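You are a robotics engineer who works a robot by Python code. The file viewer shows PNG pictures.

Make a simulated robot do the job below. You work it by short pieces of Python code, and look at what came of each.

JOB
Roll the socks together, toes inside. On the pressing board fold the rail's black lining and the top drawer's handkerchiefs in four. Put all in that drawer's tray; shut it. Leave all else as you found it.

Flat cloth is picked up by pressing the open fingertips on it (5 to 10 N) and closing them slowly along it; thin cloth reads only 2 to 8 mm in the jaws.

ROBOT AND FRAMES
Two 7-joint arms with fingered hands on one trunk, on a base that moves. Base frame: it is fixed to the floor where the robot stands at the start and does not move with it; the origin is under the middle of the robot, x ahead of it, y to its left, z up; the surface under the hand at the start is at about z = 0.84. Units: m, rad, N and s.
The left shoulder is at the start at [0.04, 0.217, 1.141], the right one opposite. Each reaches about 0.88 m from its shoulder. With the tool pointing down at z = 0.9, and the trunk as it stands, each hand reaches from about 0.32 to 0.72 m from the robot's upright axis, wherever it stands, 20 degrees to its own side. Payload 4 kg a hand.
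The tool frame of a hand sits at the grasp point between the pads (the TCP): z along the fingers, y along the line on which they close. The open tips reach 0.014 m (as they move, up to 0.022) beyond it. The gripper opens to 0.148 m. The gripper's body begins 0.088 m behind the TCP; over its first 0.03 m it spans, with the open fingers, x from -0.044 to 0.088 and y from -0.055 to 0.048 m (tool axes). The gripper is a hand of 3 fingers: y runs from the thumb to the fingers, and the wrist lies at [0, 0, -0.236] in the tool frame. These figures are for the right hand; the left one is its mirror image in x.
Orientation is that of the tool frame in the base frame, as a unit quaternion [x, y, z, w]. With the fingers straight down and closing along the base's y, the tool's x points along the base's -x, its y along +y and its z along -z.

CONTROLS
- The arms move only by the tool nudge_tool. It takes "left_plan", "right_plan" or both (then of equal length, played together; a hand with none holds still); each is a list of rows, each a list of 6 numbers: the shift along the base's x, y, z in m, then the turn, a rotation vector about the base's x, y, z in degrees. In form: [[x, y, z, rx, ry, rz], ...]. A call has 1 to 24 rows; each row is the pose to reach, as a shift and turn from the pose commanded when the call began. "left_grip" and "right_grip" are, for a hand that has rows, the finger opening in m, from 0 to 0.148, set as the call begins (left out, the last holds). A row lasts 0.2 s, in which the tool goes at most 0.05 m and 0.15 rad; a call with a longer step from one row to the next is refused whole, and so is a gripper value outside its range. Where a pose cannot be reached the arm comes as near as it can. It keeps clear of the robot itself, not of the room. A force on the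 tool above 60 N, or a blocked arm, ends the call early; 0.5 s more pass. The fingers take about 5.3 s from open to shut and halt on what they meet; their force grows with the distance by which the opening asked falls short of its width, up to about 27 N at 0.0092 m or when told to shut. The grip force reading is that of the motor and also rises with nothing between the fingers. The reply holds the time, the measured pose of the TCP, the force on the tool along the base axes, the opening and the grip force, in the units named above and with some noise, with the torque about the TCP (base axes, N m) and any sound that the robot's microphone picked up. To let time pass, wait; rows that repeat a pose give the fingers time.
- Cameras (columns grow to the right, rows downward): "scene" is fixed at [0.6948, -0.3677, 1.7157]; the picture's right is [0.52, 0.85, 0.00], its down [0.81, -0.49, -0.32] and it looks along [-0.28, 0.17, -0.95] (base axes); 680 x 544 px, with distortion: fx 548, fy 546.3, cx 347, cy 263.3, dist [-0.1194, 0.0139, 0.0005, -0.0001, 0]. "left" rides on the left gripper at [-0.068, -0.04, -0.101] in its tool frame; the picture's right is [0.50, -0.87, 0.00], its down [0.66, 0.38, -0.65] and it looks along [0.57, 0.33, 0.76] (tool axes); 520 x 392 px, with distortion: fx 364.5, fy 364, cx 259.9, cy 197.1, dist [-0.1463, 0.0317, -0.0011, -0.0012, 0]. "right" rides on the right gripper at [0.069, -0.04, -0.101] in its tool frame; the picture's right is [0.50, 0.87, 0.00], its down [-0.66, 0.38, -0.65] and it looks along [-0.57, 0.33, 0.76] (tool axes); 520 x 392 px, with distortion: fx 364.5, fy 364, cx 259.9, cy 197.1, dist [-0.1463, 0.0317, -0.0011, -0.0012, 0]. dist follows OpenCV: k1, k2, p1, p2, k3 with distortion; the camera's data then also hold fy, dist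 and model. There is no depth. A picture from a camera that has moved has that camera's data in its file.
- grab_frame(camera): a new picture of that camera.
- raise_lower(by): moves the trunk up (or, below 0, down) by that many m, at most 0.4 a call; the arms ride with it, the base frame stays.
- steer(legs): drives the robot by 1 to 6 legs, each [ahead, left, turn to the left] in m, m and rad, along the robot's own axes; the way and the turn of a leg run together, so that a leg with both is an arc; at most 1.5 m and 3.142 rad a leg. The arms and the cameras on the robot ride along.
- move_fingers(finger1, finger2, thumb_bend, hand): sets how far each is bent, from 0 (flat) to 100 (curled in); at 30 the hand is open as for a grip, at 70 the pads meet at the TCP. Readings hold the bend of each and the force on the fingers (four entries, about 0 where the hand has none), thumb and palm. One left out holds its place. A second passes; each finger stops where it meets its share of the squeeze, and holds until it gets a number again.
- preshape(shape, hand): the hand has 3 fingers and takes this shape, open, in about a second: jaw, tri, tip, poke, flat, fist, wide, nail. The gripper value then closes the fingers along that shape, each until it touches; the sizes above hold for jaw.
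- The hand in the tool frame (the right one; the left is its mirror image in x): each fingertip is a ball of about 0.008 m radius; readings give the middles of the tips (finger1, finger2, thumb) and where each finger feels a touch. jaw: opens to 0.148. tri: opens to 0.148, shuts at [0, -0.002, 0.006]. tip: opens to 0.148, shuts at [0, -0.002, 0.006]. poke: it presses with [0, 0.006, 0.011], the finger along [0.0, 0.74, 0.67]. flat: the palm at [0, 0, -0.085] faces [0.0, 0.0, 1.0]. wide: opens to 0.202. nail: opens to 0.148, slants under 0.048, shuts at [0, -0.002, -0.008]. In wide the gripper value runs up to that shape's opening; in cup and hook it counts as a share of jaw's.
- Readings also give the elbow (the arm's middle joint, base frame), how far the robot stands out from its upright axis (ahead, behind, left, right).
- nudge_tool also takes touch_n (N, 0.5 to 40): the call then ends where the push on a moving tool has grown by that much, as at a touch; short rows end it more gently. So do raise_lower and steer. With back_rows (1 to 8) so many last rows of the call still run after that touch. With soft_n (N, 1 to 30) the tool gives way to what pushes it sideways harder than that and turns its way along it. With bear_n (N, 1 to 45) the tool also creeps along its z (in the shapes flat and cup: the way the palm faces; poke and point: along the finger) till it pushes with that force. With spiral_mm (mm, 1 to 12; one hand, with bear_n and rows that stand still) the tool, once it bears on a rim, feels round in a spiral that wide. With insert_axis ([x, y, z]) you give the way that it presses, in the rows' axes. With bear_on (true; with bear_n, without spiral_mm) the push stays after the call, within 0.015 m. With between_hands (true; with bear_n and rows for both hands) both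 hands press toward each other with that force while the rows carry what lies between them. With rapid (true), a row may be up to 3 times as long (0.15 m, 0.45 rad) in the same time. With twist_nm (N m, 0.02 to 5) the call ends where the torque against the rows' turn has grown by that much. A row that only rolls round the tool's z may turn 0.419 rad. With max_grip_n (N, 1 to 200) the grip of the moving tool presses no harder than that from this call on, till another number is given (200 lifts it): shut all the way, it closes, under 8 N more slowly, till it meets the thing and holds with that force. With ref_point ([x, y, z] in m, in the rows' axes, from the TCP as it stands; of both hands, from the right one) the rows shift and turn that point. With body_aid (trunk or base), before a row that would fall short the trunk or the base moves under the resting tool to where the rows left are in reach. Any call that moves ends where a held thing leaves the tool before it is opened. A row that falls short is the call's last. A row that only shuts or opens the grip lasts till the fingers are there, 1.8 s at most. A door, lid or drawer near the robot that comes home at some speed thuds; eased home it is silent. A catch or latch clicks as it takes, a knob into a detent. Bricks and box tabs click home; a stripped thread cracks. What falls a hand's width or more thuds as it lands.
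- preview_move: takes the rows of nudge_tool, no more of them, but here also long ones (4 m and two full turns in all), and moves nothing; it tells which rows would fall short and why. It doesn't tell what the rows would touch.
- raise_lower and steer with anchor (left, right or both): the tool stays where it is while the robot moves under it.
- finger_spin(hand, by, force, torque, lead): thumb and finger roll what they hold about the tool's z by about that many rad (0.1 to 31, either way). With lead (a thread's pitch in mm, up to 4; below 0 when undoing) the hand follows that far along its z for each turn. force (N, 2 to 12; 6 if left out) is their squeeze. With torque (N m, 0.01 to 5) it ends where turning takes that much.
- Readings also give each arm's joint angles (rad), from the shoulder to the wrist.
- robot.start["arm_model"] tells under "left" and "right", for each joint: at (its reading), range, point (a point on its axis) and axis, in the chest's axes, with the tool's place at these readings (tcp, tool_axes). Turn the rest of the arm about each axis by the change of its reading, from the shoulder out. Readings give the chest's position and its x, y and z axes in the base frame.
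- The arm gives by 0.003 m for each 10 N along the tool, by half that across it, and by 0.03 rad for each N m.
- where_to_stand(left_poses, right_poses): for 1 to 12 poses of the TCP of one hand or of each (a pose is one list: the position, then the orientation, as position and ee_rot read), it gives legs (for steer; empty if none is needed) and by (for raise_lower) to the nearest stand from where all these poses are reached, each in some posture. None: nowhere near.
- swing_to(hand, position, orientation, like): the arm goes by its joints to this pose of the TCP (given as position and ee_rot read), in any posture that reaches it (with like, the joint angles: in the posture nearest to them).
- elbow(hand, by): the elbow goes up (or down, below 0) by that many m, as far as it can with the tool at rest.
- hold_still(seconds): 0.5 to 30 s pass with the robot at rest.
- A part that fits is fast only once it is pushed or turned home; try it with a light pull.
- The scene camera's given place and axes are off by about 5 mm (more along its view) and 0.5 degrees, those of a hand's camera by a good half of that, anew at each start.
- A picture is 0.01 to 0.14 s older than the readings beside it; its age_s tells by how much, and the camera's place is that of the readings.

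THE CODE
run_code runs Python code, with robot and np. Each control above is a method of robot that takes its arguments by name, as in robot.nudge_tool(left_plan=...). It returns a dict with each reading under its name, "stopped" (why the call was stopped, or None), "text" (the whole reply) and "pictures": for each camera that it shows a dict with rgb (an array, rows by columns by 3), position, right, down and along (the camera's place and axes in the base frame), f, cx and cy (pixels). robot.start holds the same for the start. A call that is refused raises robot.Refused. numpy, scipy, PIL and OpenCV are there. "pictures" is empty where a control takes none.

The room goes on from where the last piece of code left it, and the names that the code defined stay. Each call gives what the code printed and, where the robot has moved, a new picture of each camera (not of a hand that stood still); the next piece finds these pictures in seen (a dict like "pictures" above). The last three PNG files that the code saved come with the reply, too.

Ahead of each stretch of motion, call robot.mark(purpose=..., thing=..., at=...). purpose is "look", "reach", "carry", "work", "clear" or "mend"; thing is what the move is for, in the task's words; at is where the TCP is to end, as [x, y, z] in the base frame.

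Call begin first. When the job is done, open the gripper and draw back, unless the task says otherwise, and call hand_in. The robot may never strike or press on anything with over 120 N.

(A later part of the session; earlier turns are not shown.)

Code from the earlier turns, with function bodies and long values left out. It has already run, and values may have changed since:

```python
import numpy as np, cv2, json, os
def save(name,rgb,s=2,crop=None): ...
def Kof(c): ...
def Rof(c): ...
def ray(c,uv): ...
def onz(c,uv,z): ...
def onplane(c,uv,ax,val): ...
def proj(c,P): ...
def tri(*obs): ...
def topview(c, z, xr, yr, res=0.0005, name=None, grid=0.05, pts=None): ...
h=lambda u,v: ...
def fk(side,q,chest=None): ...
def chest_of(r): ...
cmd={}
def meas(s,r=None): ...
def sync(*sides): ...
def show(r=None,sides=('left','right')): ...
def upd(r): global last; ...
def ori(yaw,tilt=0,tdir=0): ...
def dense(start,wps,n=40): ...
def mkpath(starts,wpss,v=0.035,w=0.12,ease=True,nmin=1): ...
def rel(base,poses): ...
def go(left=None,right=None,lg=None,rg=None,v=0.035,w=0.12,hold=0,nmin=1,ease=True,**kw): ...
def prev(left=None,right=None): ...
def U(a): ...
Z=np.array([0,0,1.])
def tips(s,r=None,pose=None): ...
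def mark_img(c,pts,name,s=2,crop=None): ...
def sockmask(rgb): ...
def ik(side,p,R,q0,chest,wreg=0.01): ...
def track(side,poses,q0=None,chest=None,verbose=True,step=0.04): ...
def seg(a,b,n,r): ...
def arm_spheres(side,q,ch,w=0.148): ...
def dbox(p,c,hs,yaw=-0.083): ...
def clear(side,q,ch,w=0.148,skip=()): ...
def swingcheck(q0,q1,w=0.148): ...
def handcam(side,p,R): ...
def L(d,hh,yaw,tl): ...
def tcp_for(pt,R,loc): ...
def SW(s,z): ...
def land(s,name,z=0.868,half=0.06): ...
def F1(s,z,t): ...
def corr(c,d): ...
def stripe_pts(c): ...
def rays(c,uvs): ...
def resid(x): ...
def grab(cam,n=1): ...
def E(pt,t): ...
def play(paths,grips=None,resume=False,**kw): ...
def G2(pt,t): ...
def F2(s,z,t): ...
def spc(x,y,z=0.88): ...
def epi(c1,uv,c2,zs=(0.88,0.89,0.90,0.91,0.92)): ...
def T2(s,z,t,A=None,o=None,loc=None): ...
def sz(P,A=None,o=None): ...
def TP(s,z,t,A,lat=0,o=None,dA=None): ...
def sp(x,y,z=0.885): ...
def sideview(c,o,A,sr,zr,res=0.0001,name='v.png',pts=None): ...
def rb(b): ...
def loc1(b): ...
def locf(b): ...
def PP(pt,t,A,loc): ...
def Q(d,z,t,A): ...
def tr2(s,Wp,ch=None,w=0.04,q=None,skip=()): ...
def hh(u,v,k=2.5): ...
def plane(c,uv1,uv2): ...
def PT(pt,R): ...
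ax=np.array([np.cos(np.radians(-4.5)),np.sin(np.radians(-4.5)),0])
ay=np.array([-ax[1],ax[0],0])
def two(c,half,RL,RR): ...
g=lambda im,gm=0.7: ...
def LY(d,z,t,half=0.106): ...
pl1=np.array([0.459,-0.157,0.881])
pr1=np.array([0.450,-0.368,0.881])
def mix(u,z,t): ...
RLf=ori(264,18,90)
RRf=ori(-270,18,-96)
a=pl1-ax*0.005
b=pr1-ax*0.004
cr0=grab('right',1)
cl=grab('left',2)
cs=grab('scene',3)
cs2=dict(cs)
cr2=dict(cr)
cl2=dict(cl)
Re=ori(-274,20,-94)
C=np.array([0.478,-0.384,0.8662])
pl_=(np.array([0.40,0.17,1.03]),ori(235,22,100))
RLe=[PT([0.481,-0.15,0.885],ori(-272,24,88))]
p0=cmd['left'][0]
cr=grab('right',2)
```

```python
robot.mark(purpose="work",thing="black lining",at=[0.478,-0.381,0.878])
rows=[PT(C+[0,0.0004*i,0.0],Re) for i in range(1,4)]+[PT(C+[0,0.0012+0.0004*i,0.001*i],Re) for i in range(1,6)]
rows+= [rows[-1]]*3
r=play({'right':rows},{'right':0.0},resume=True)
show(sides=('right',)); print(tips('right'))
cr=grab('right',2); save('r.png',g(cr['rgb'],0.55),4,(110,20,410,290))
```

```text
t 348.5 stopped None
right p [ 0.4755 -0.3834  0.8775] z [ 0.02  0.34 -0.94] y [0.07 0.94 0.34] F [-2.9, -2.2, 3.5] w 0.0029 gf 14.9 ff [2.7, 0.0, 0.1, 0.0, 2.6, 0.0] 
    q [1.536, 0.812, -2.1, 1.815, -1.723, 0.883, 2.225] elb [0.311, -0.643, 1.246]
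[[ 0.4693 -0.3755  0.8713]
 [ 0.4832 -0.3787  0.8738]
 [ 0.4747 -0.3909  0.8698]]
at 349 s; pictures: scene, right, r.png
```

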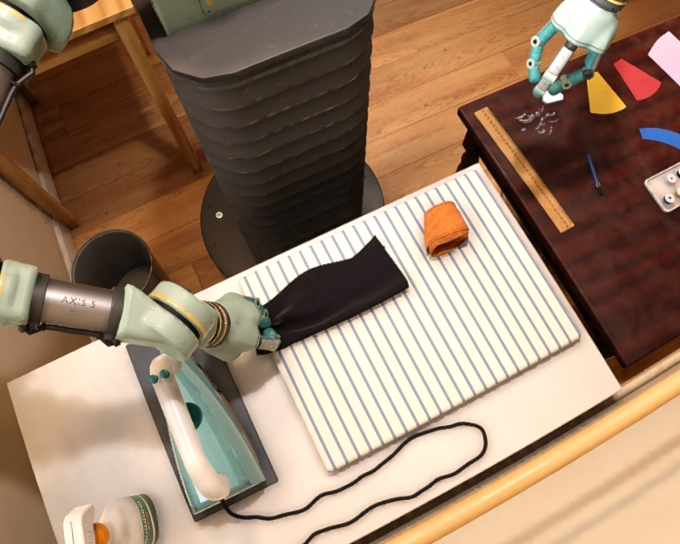

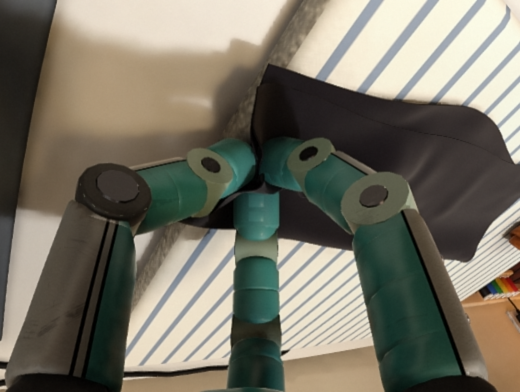

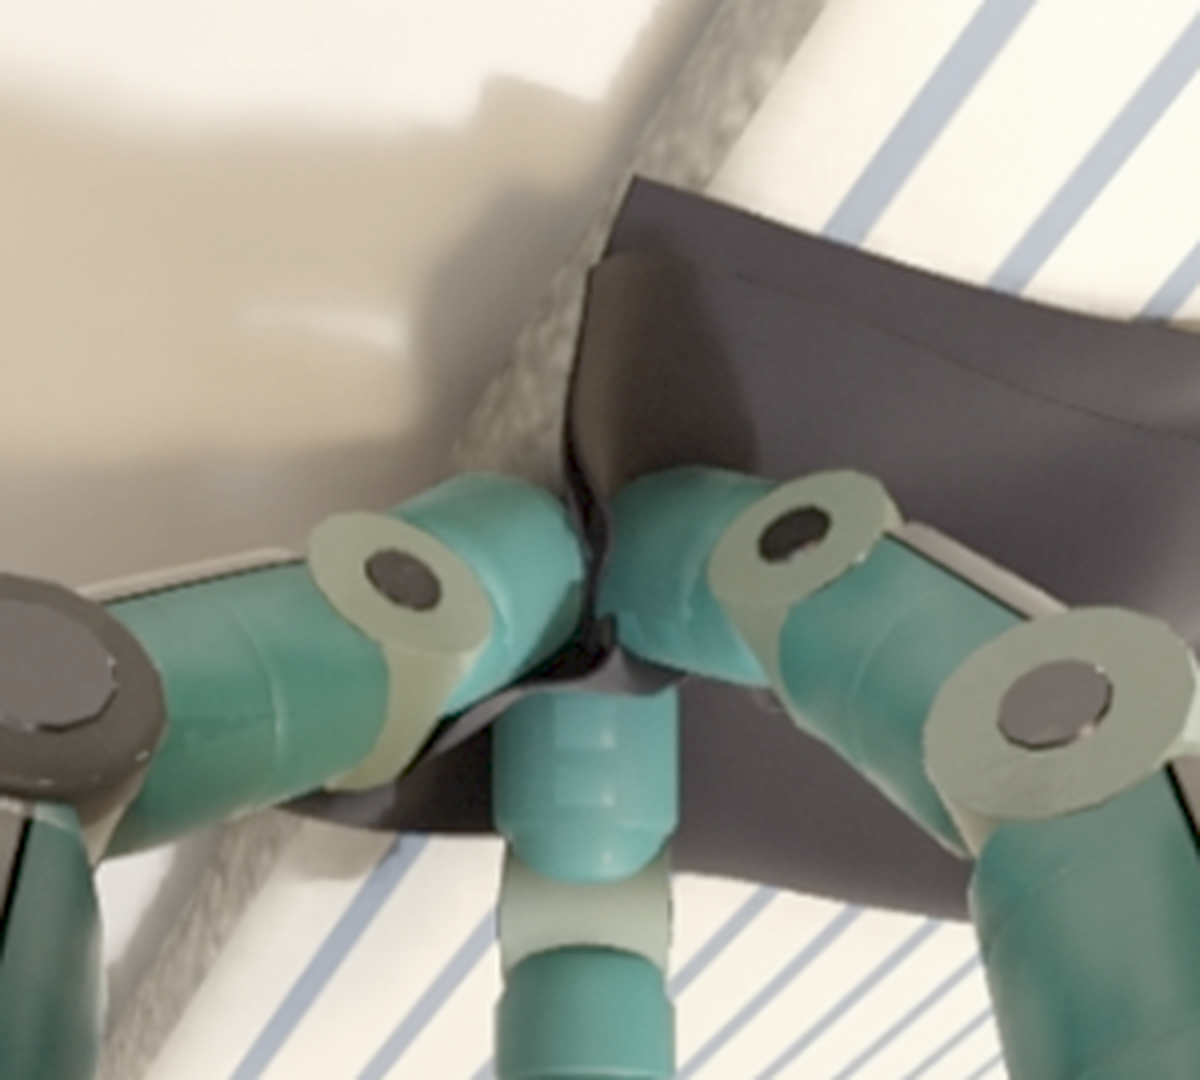

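```python
cs=grab('scene',3); cs2=dict(cs); cs2['rgb']=g(cs['rgb'],0.55); topview(cs2,0.865,(0.40,0.56),(-0.43,-0.11),0.0003,'s0.png',grid=0.02)
W=[PT([0.477,-0.372,0.892],ori(-274,16,-94)),PT([0.478,-0.325,0.925],ori(-273,7,-94)),PT([0.480,-0.265,0.935],ori(-272,4,88)),PT([0.482,-0.205,0.92],ori(-272,14,88))]
robot.mark(purpose="work",thing="black lining",at=[0.483,-0.16,0.885])
r=go(right=W,v=0.018)
show(sides=('right',))
cr=grab('right',2); cl=grab('left',2); cs=grab('scene',3)
save('r.png',g(cr['rgb'],0.55),2); save('l.png',g(cl['rgb'],0.55),5,(130,110,330,290))
```

```text
t 351.7 stopped None
right p [ 0.4815 -0.203   0.9264] z [-0.01 -0.25 -0.97] y [ 0.04  0.97 -0.25] F [-0.7, -2.1, -0.5] w 0.0029 gf 13.7 ff [0.0, 0.0, 0.0, 0.1, 0.0, 0.0] 
    q [1.728, -0.012, -2.164, 1.639, -1.862, 1.443, 2.681] elb [0.427, -0.375, 1.31]
at 352 s; pictures: scene, right, s0.png, r.png, l.png
```

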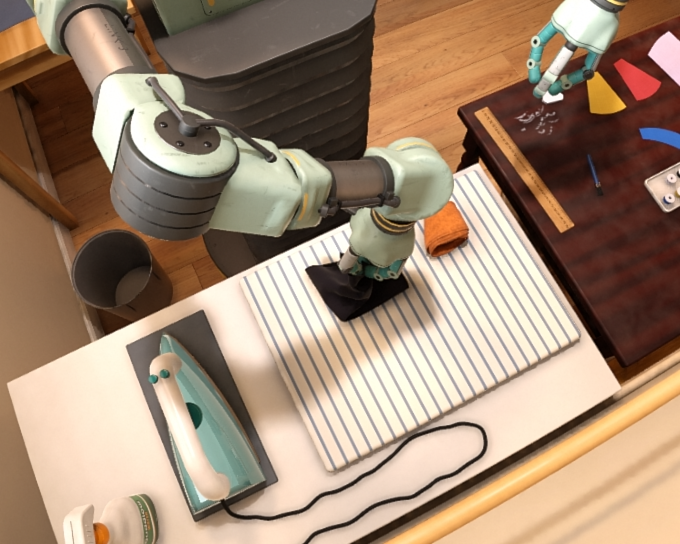

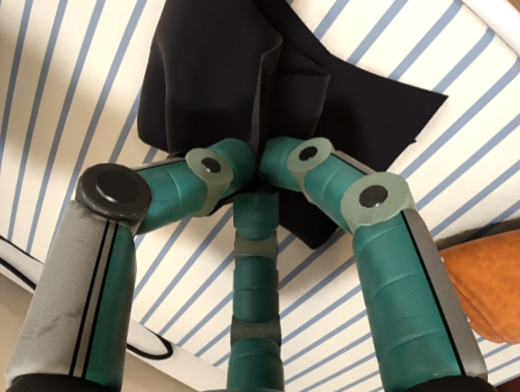

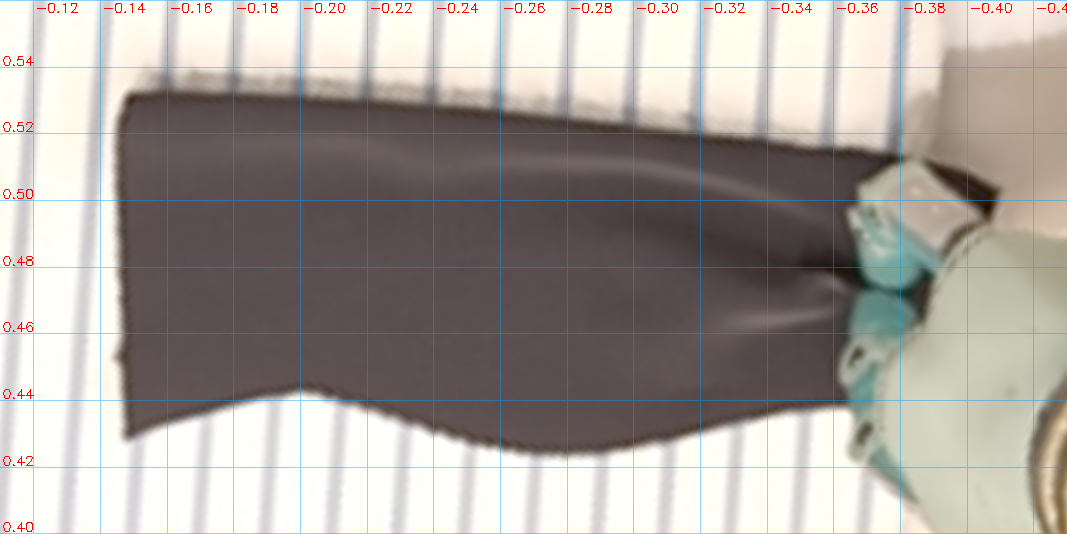

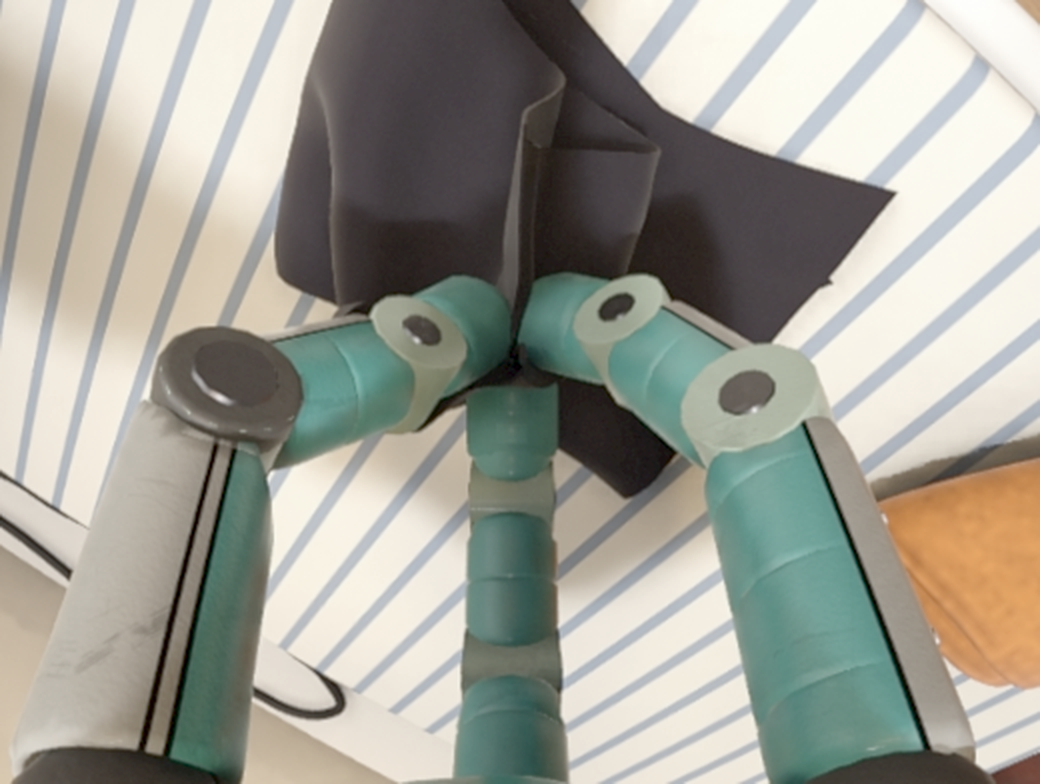

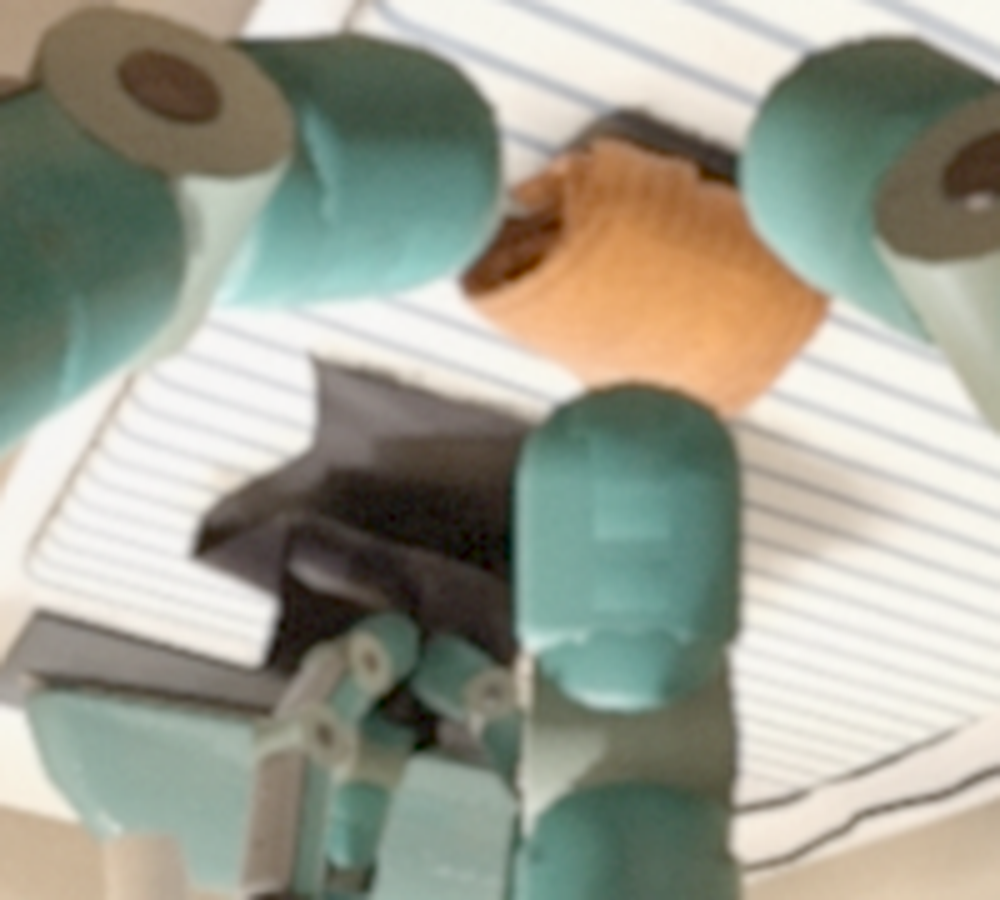

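```python
Rd=ori(-272,24,88)
W=[PT([0.482,-0.175,0.902],ori(-272,20,88)),PT([0.482,-0.160,0.882],Rd)]
r=go(right=W,v=0.014)
show(sides=('right',))
cr=grab('right',2); cl=grab('left',2); cs=grab('scene',3)
save('r.png',g(cr['rgb'],0.55),2); save('l.png',g(cl['rgb'],0.55),5,(130,110,330,290)); cs2=dict(cs); cs2['rgb']=g(cs['rgb'],0.55); topview(cs2,0.868,(0.40,0.56),(-0.32,-0.10),0.0002,'s.png',grid=0.02)
```

```text
t 353.9 stopped None
right p [ 0.4813 -0.1558  0.888 ] z [-0.01 -0.41 -0.91] y [ 0.03  0.91 -0.41] F [-0.8, -1.9, 0.3] w 0.0029 gf 14.4 ff [0.0, 0.0, 0.0, 0.0, 0.1, 0.1] 
    q [1.555, -0.234, -2.145, 1.325, -2.002, 1.716, 2.541] elb [0.42, -0.295, 1.249]
at 354 s; pictures: scene, right, r.png, l.png, s.png
```

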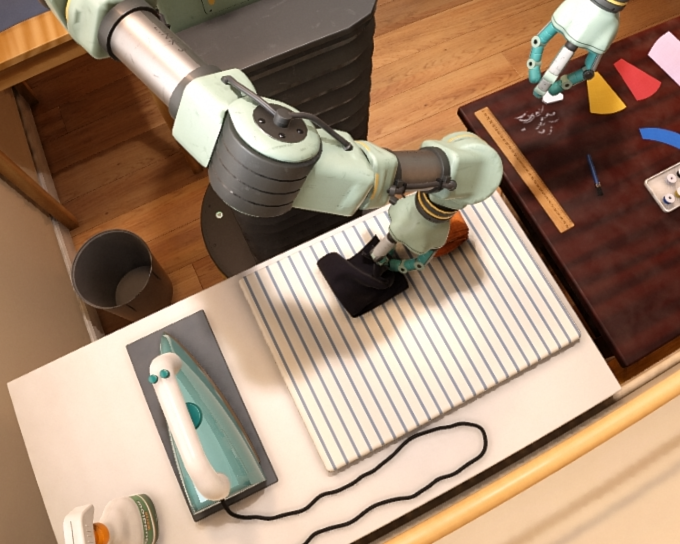

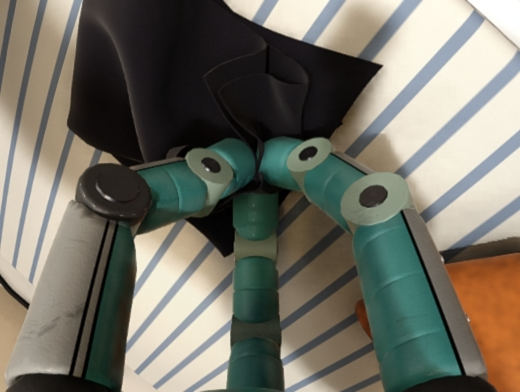

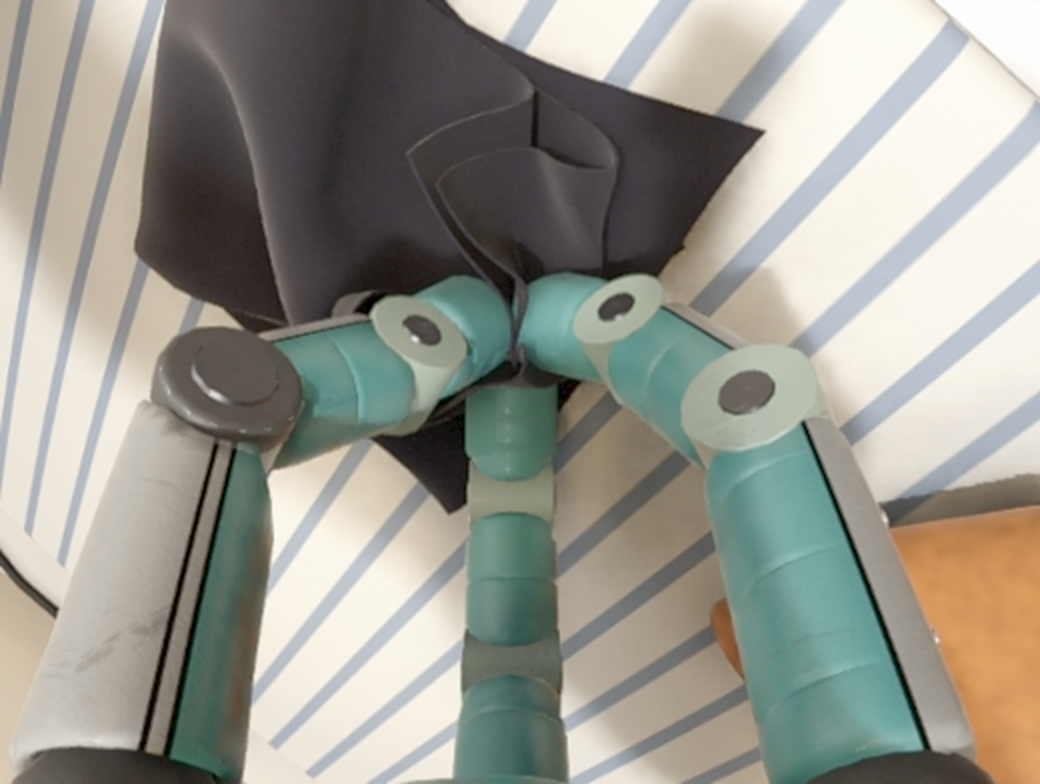

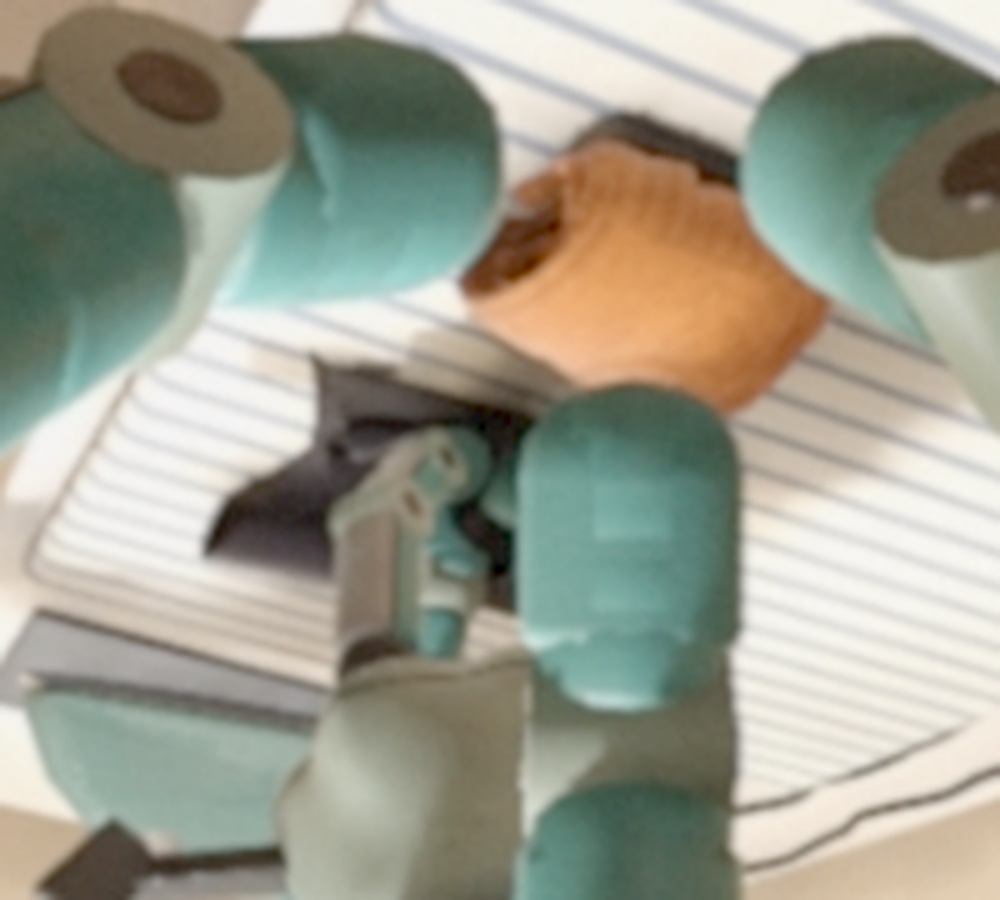

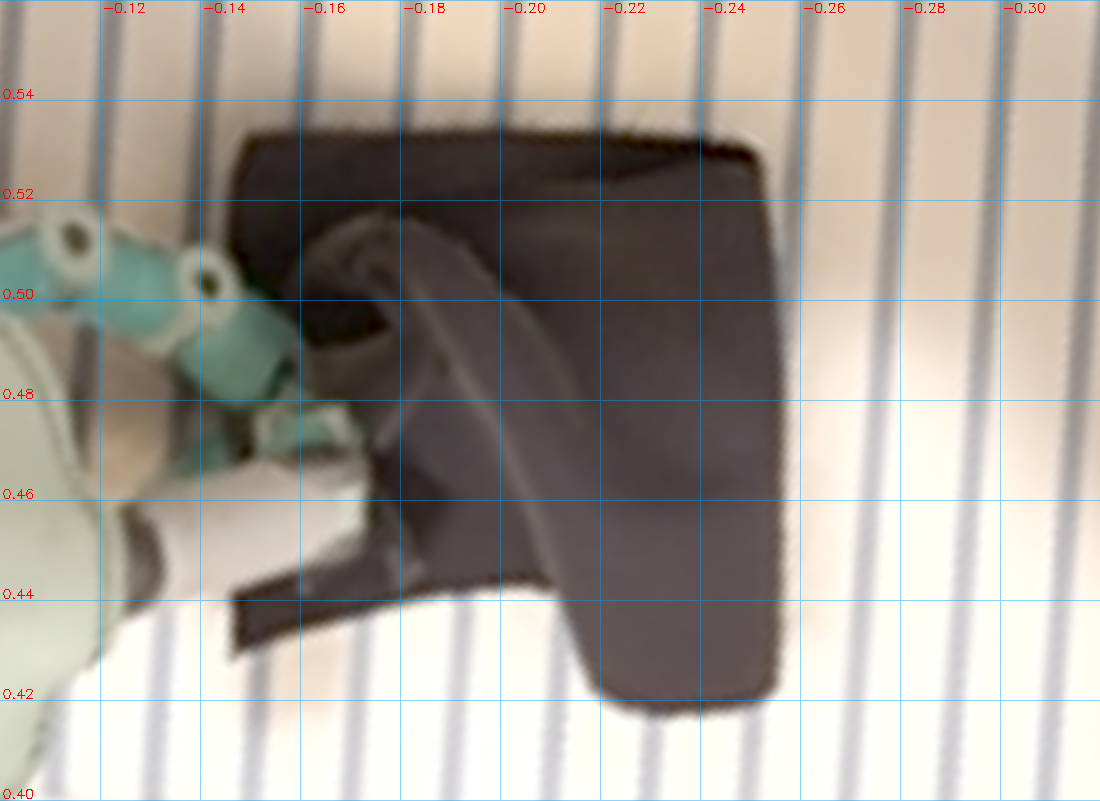

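```python
W=[PT([0.482,-0.178,0.900],ori(-272,27,88)),PT([0.483,-0.205,0.908],ori(-272,33,88))]
W2=[PT([0.483,-0.196,0.893],ori(-272,38,88)),PT([0.483,-0.186,0.885],ori(-272,40,88))]
r_=prev(right=W+W2)
robot.mark(purpose="mend",thing="black lining",at=[0.483,-0.182,0.889])
r=go(right=W+W2,v=0.012)
show(sides=('right',))
cr=grab('right',2); cl=grab('left',2); cs=grab('scene',3)
save('r.png',g(cr['rgb'],0.55),2); save('l.png',g(cl['rgb'],0.55),5,(130,110,330,290)); cs2=dict(cs); cs2['rgb']=g(cs['rgb'],0.55); topview(cs2,0.868,(0.40,0.56),(-0.32,-0.10),0.0002,'s.png',grid=0.02)
```

```text
every row is in reach
right fingertips at the last pose, as now bent (base frame): [[0.476, -0.184, 0.882], [0.491, -0.182, 0.884], [0.482, -0.192, 0.892]]
t 356.2 stopped None
right p [ 0.4828 -0.1821  0.8905] z [-0.02 -0.64 -0.76] y [ 0.03  0.76 -0.64] F [-0.8, -1.6, 0.4] w 0.0029 gf 14.0 ff [0.1, 0.0, 0.0, 0.1, 0.1, 0.1] 
    q [1.482, -0.346, -2.213, 1.129, -2.175, 2.059, 2.306] elb [0.406, -0.256, 1.222]
at 356 s; pictures: scene, right, r.png, l.png, s.png
```

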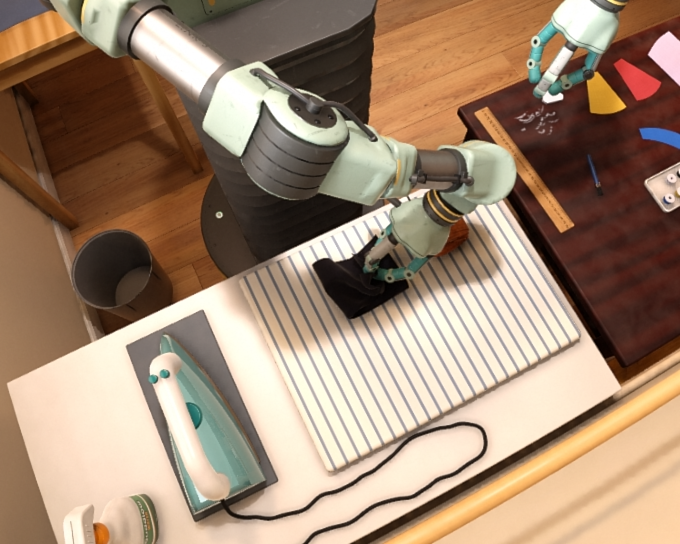

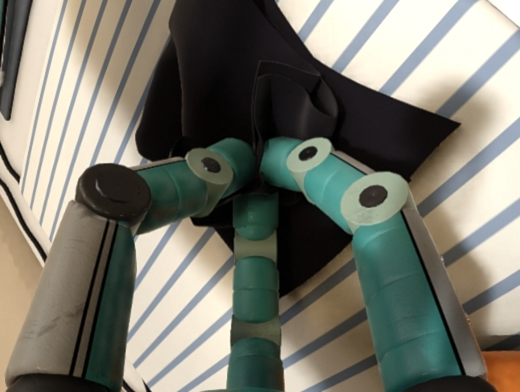

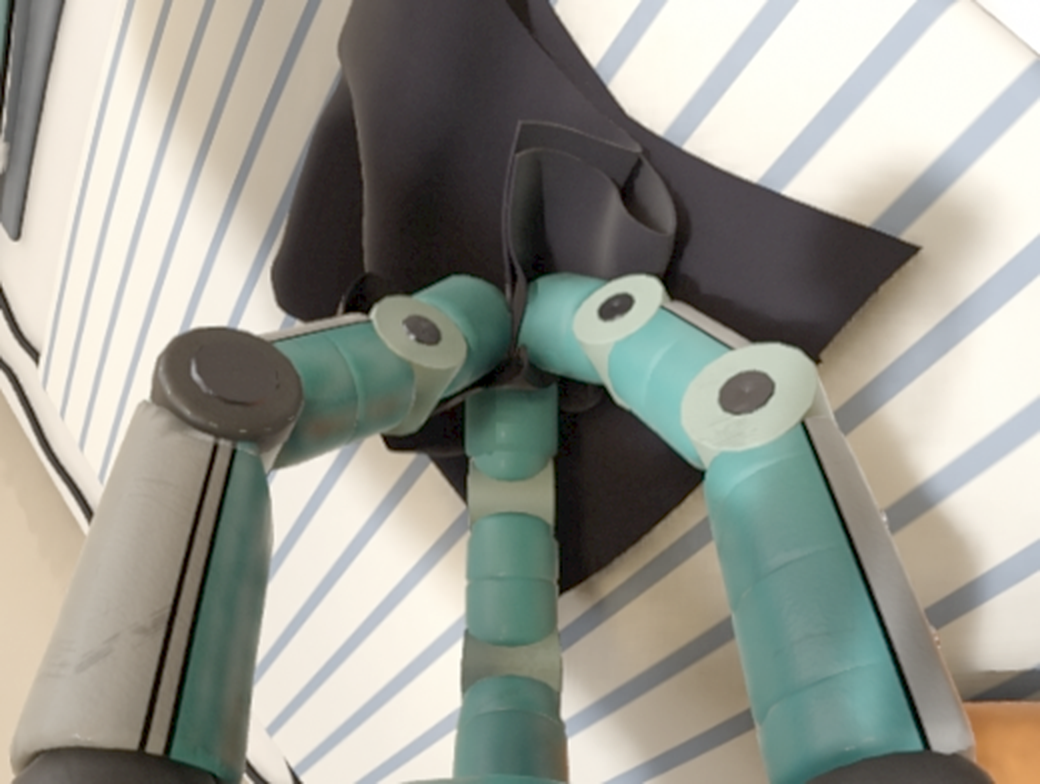

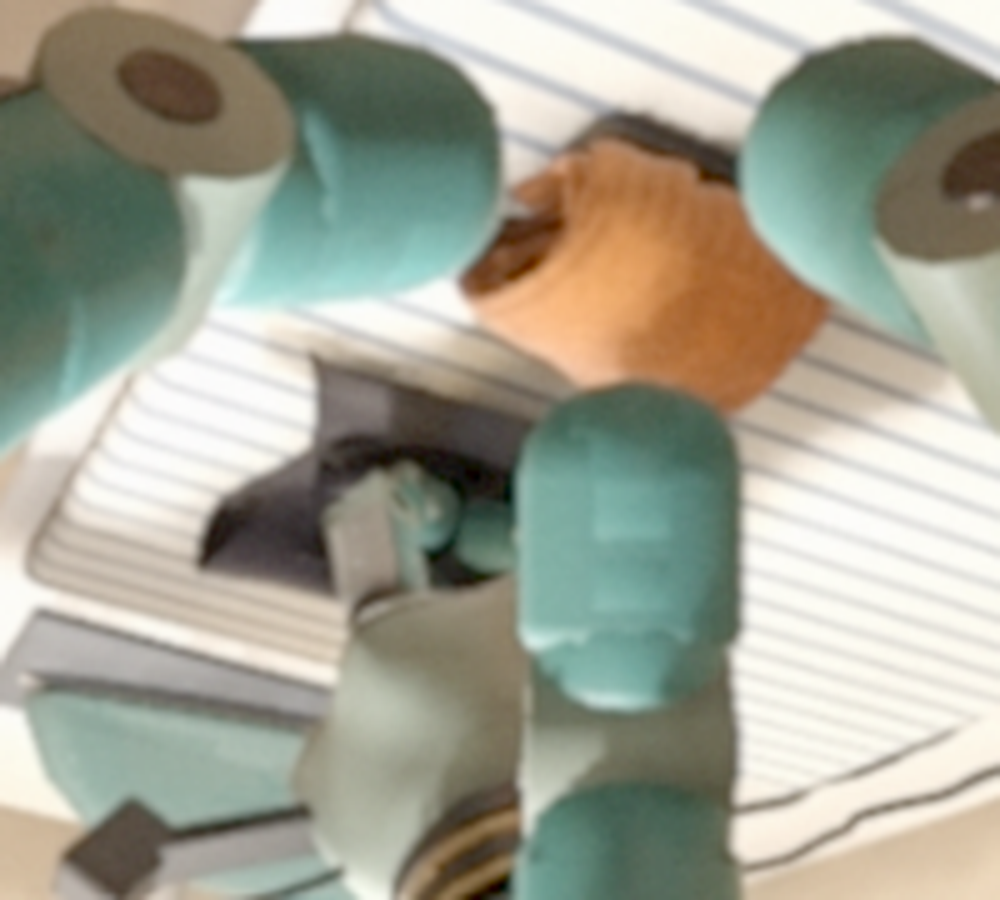

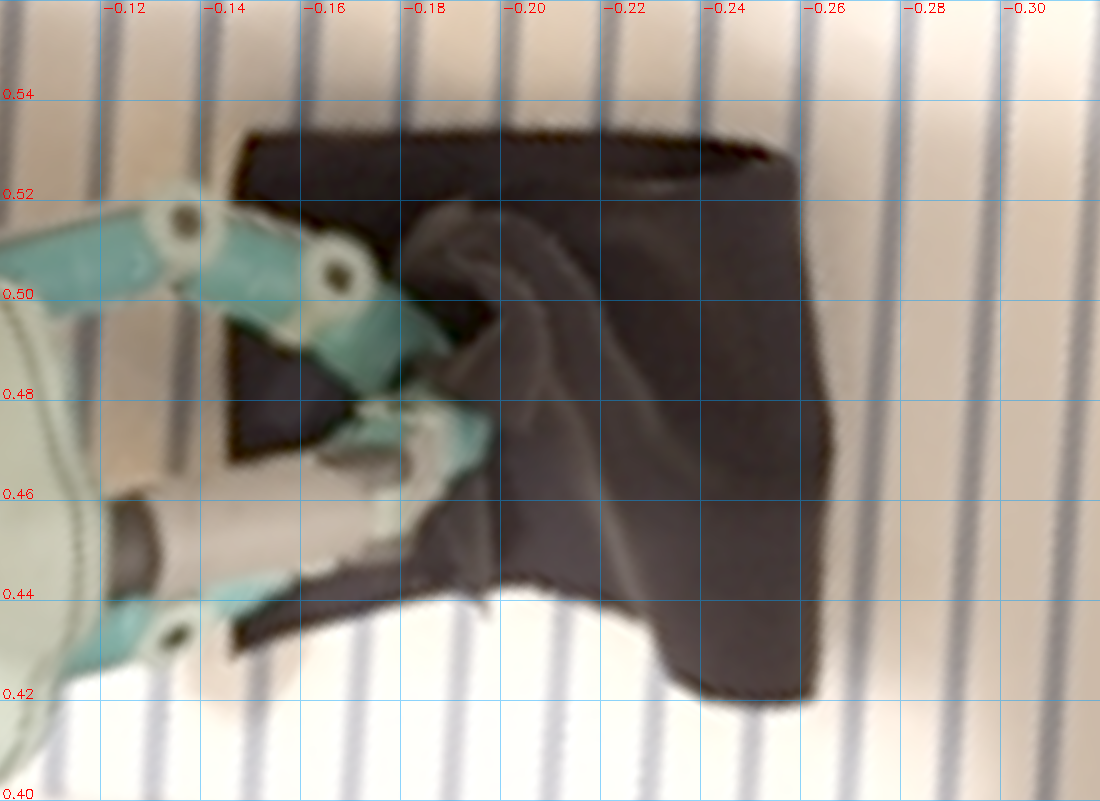

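```python
show(); print(cmd['right'][0], tips('right'))
cr=grab('right',3); cs=grab('scene',4)
save('r.png',g(cr['rgb'],0.45),4,(120,0,420,300)); save('s.png',g(cs['rgb'],0.45),10,(305,220,425,325))
```

```text
t 356.2 stopped None
left p [0.4008 0.1706 1.0301] z [ 0.07 -0.37 -0.93] y [-0.58 -0.77  0.26] F [0.2, 0.5, 0.5] w 0.0223 gf 0.1 ff [0.0, 0.1, 0.1, 0.1, 0.0, 0.0] 
    q [1.332, 1.578, -1.4, 2.234, -1.785, 1.442, 1.236] elb [0.155, 0.419, 1.268]
right p [ 0.4828 -0.1821  0.8905] z [-0.02 -0.64 -0.76] y [ 0.03  0.76 -0.64] F [-0.8, -1.6, 0.4] w 0.0029 gf 14.0 ff [0.1, 0.0, 0.0, 0.1, 0.1, 0.1] 
    q [1.482, -0.346, -2.213, 1.129, -2.175, 2.059, 2.306] elb [0.406, -0.256, 1.222]
[ 0.4831 -0.1821  0.8896] [[ 0.4757 -0.1841  0.8823]
 [ 0.4902 -0.1829  0.8842]
 [ 0.4822 -0.1925  0.8932]]
at 356 s; pictures: r.png, s.png
```

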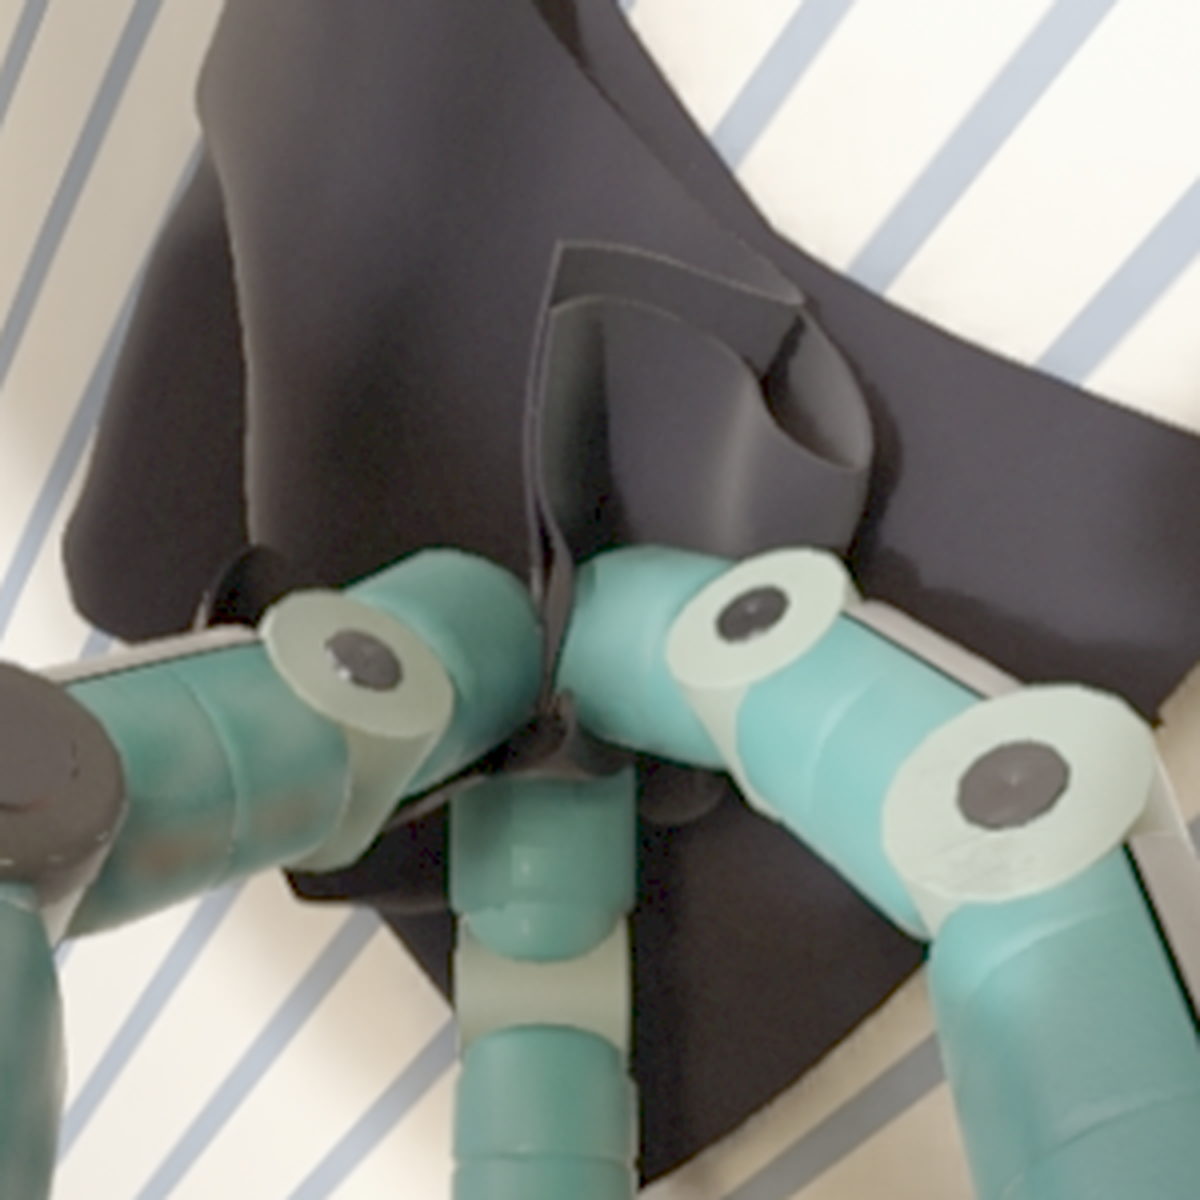

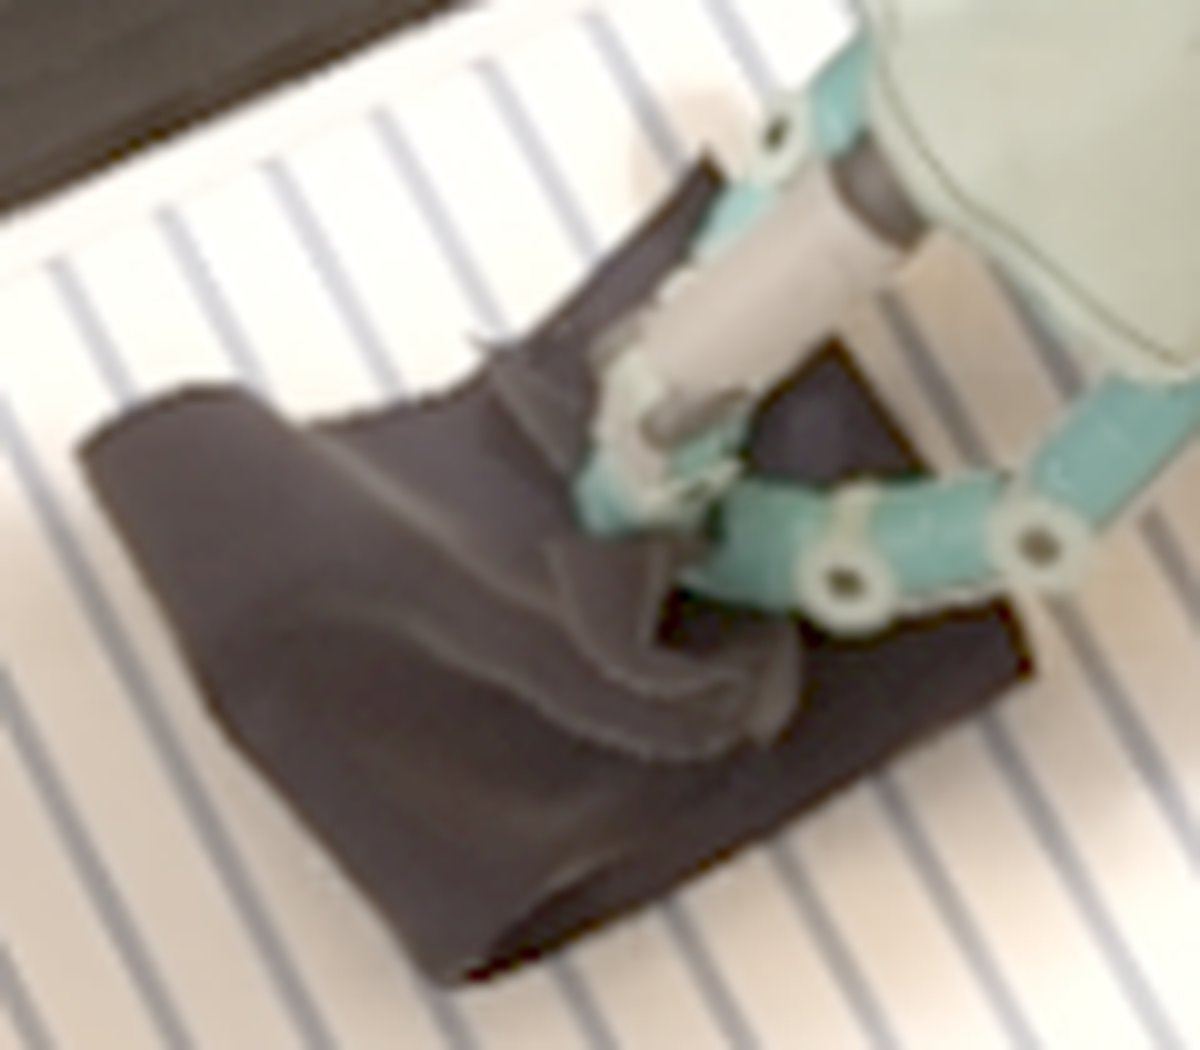

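```python
robot.mark(purpose="work",thing="black lining",at=[0.483,-0.135,0.895])
r=go(right=[cmd['right']],rg=0.024,resume=True)
cr0=grab('right',1); save('r0.png',g(cr0['rgb'],0.45),2)
W=[PT([0.483,-0.165,0.884],ori(-272,26,88)),PT([0.483,-0.135,0.886],ori(-272,12,88))]
r=go(right=W,v=0.012,resume=True)
robot.mark(purpose="clear",thing="black lining",at=[0.44,-0.26,1.0])
W=[PT([0.482,-0.132,0.91],ori(-272,8,88)),PT([0.47,-0.18,0.96],ori(-255,0,88)),PT([0.44,-0.30,1.02],ori(-215,14,-95))]
r=go(right=W,v=0.03,w=0.13,resume=True)
show(sides=('right',))
cr=grab('right',2); cs=grab('scene',4)
save('r.png',g(cr['rgb'],0.5),2); cs2=dict(cs); cs2['rgb']=g(cs['rgb'],0.45); topview(cs2,0.868,(0.40,0.56),(-0.32,-0.10),0.0002,'s.png',grid=0.02)
```

```text
t 361.8 stopped None
right p [ 0.4392 -0.3009  1.0267] z [ 0.02  0.24 -0.97] y [-0.82  0.56  0.12] F [-0.5, -1.4, 0.7] w 0.0256 gf 0.1 ff [0.1, 0.1, 0.1, 0.0, 0.1, 0.0] 
    q [1.627, 0.733, -1.686, 2.149, -1.972, 1.471, 1.511] elb [0.335, -0.62, 1.282]
at 362 s; pictures: scene, right, r0.png, r.png, s.png
```

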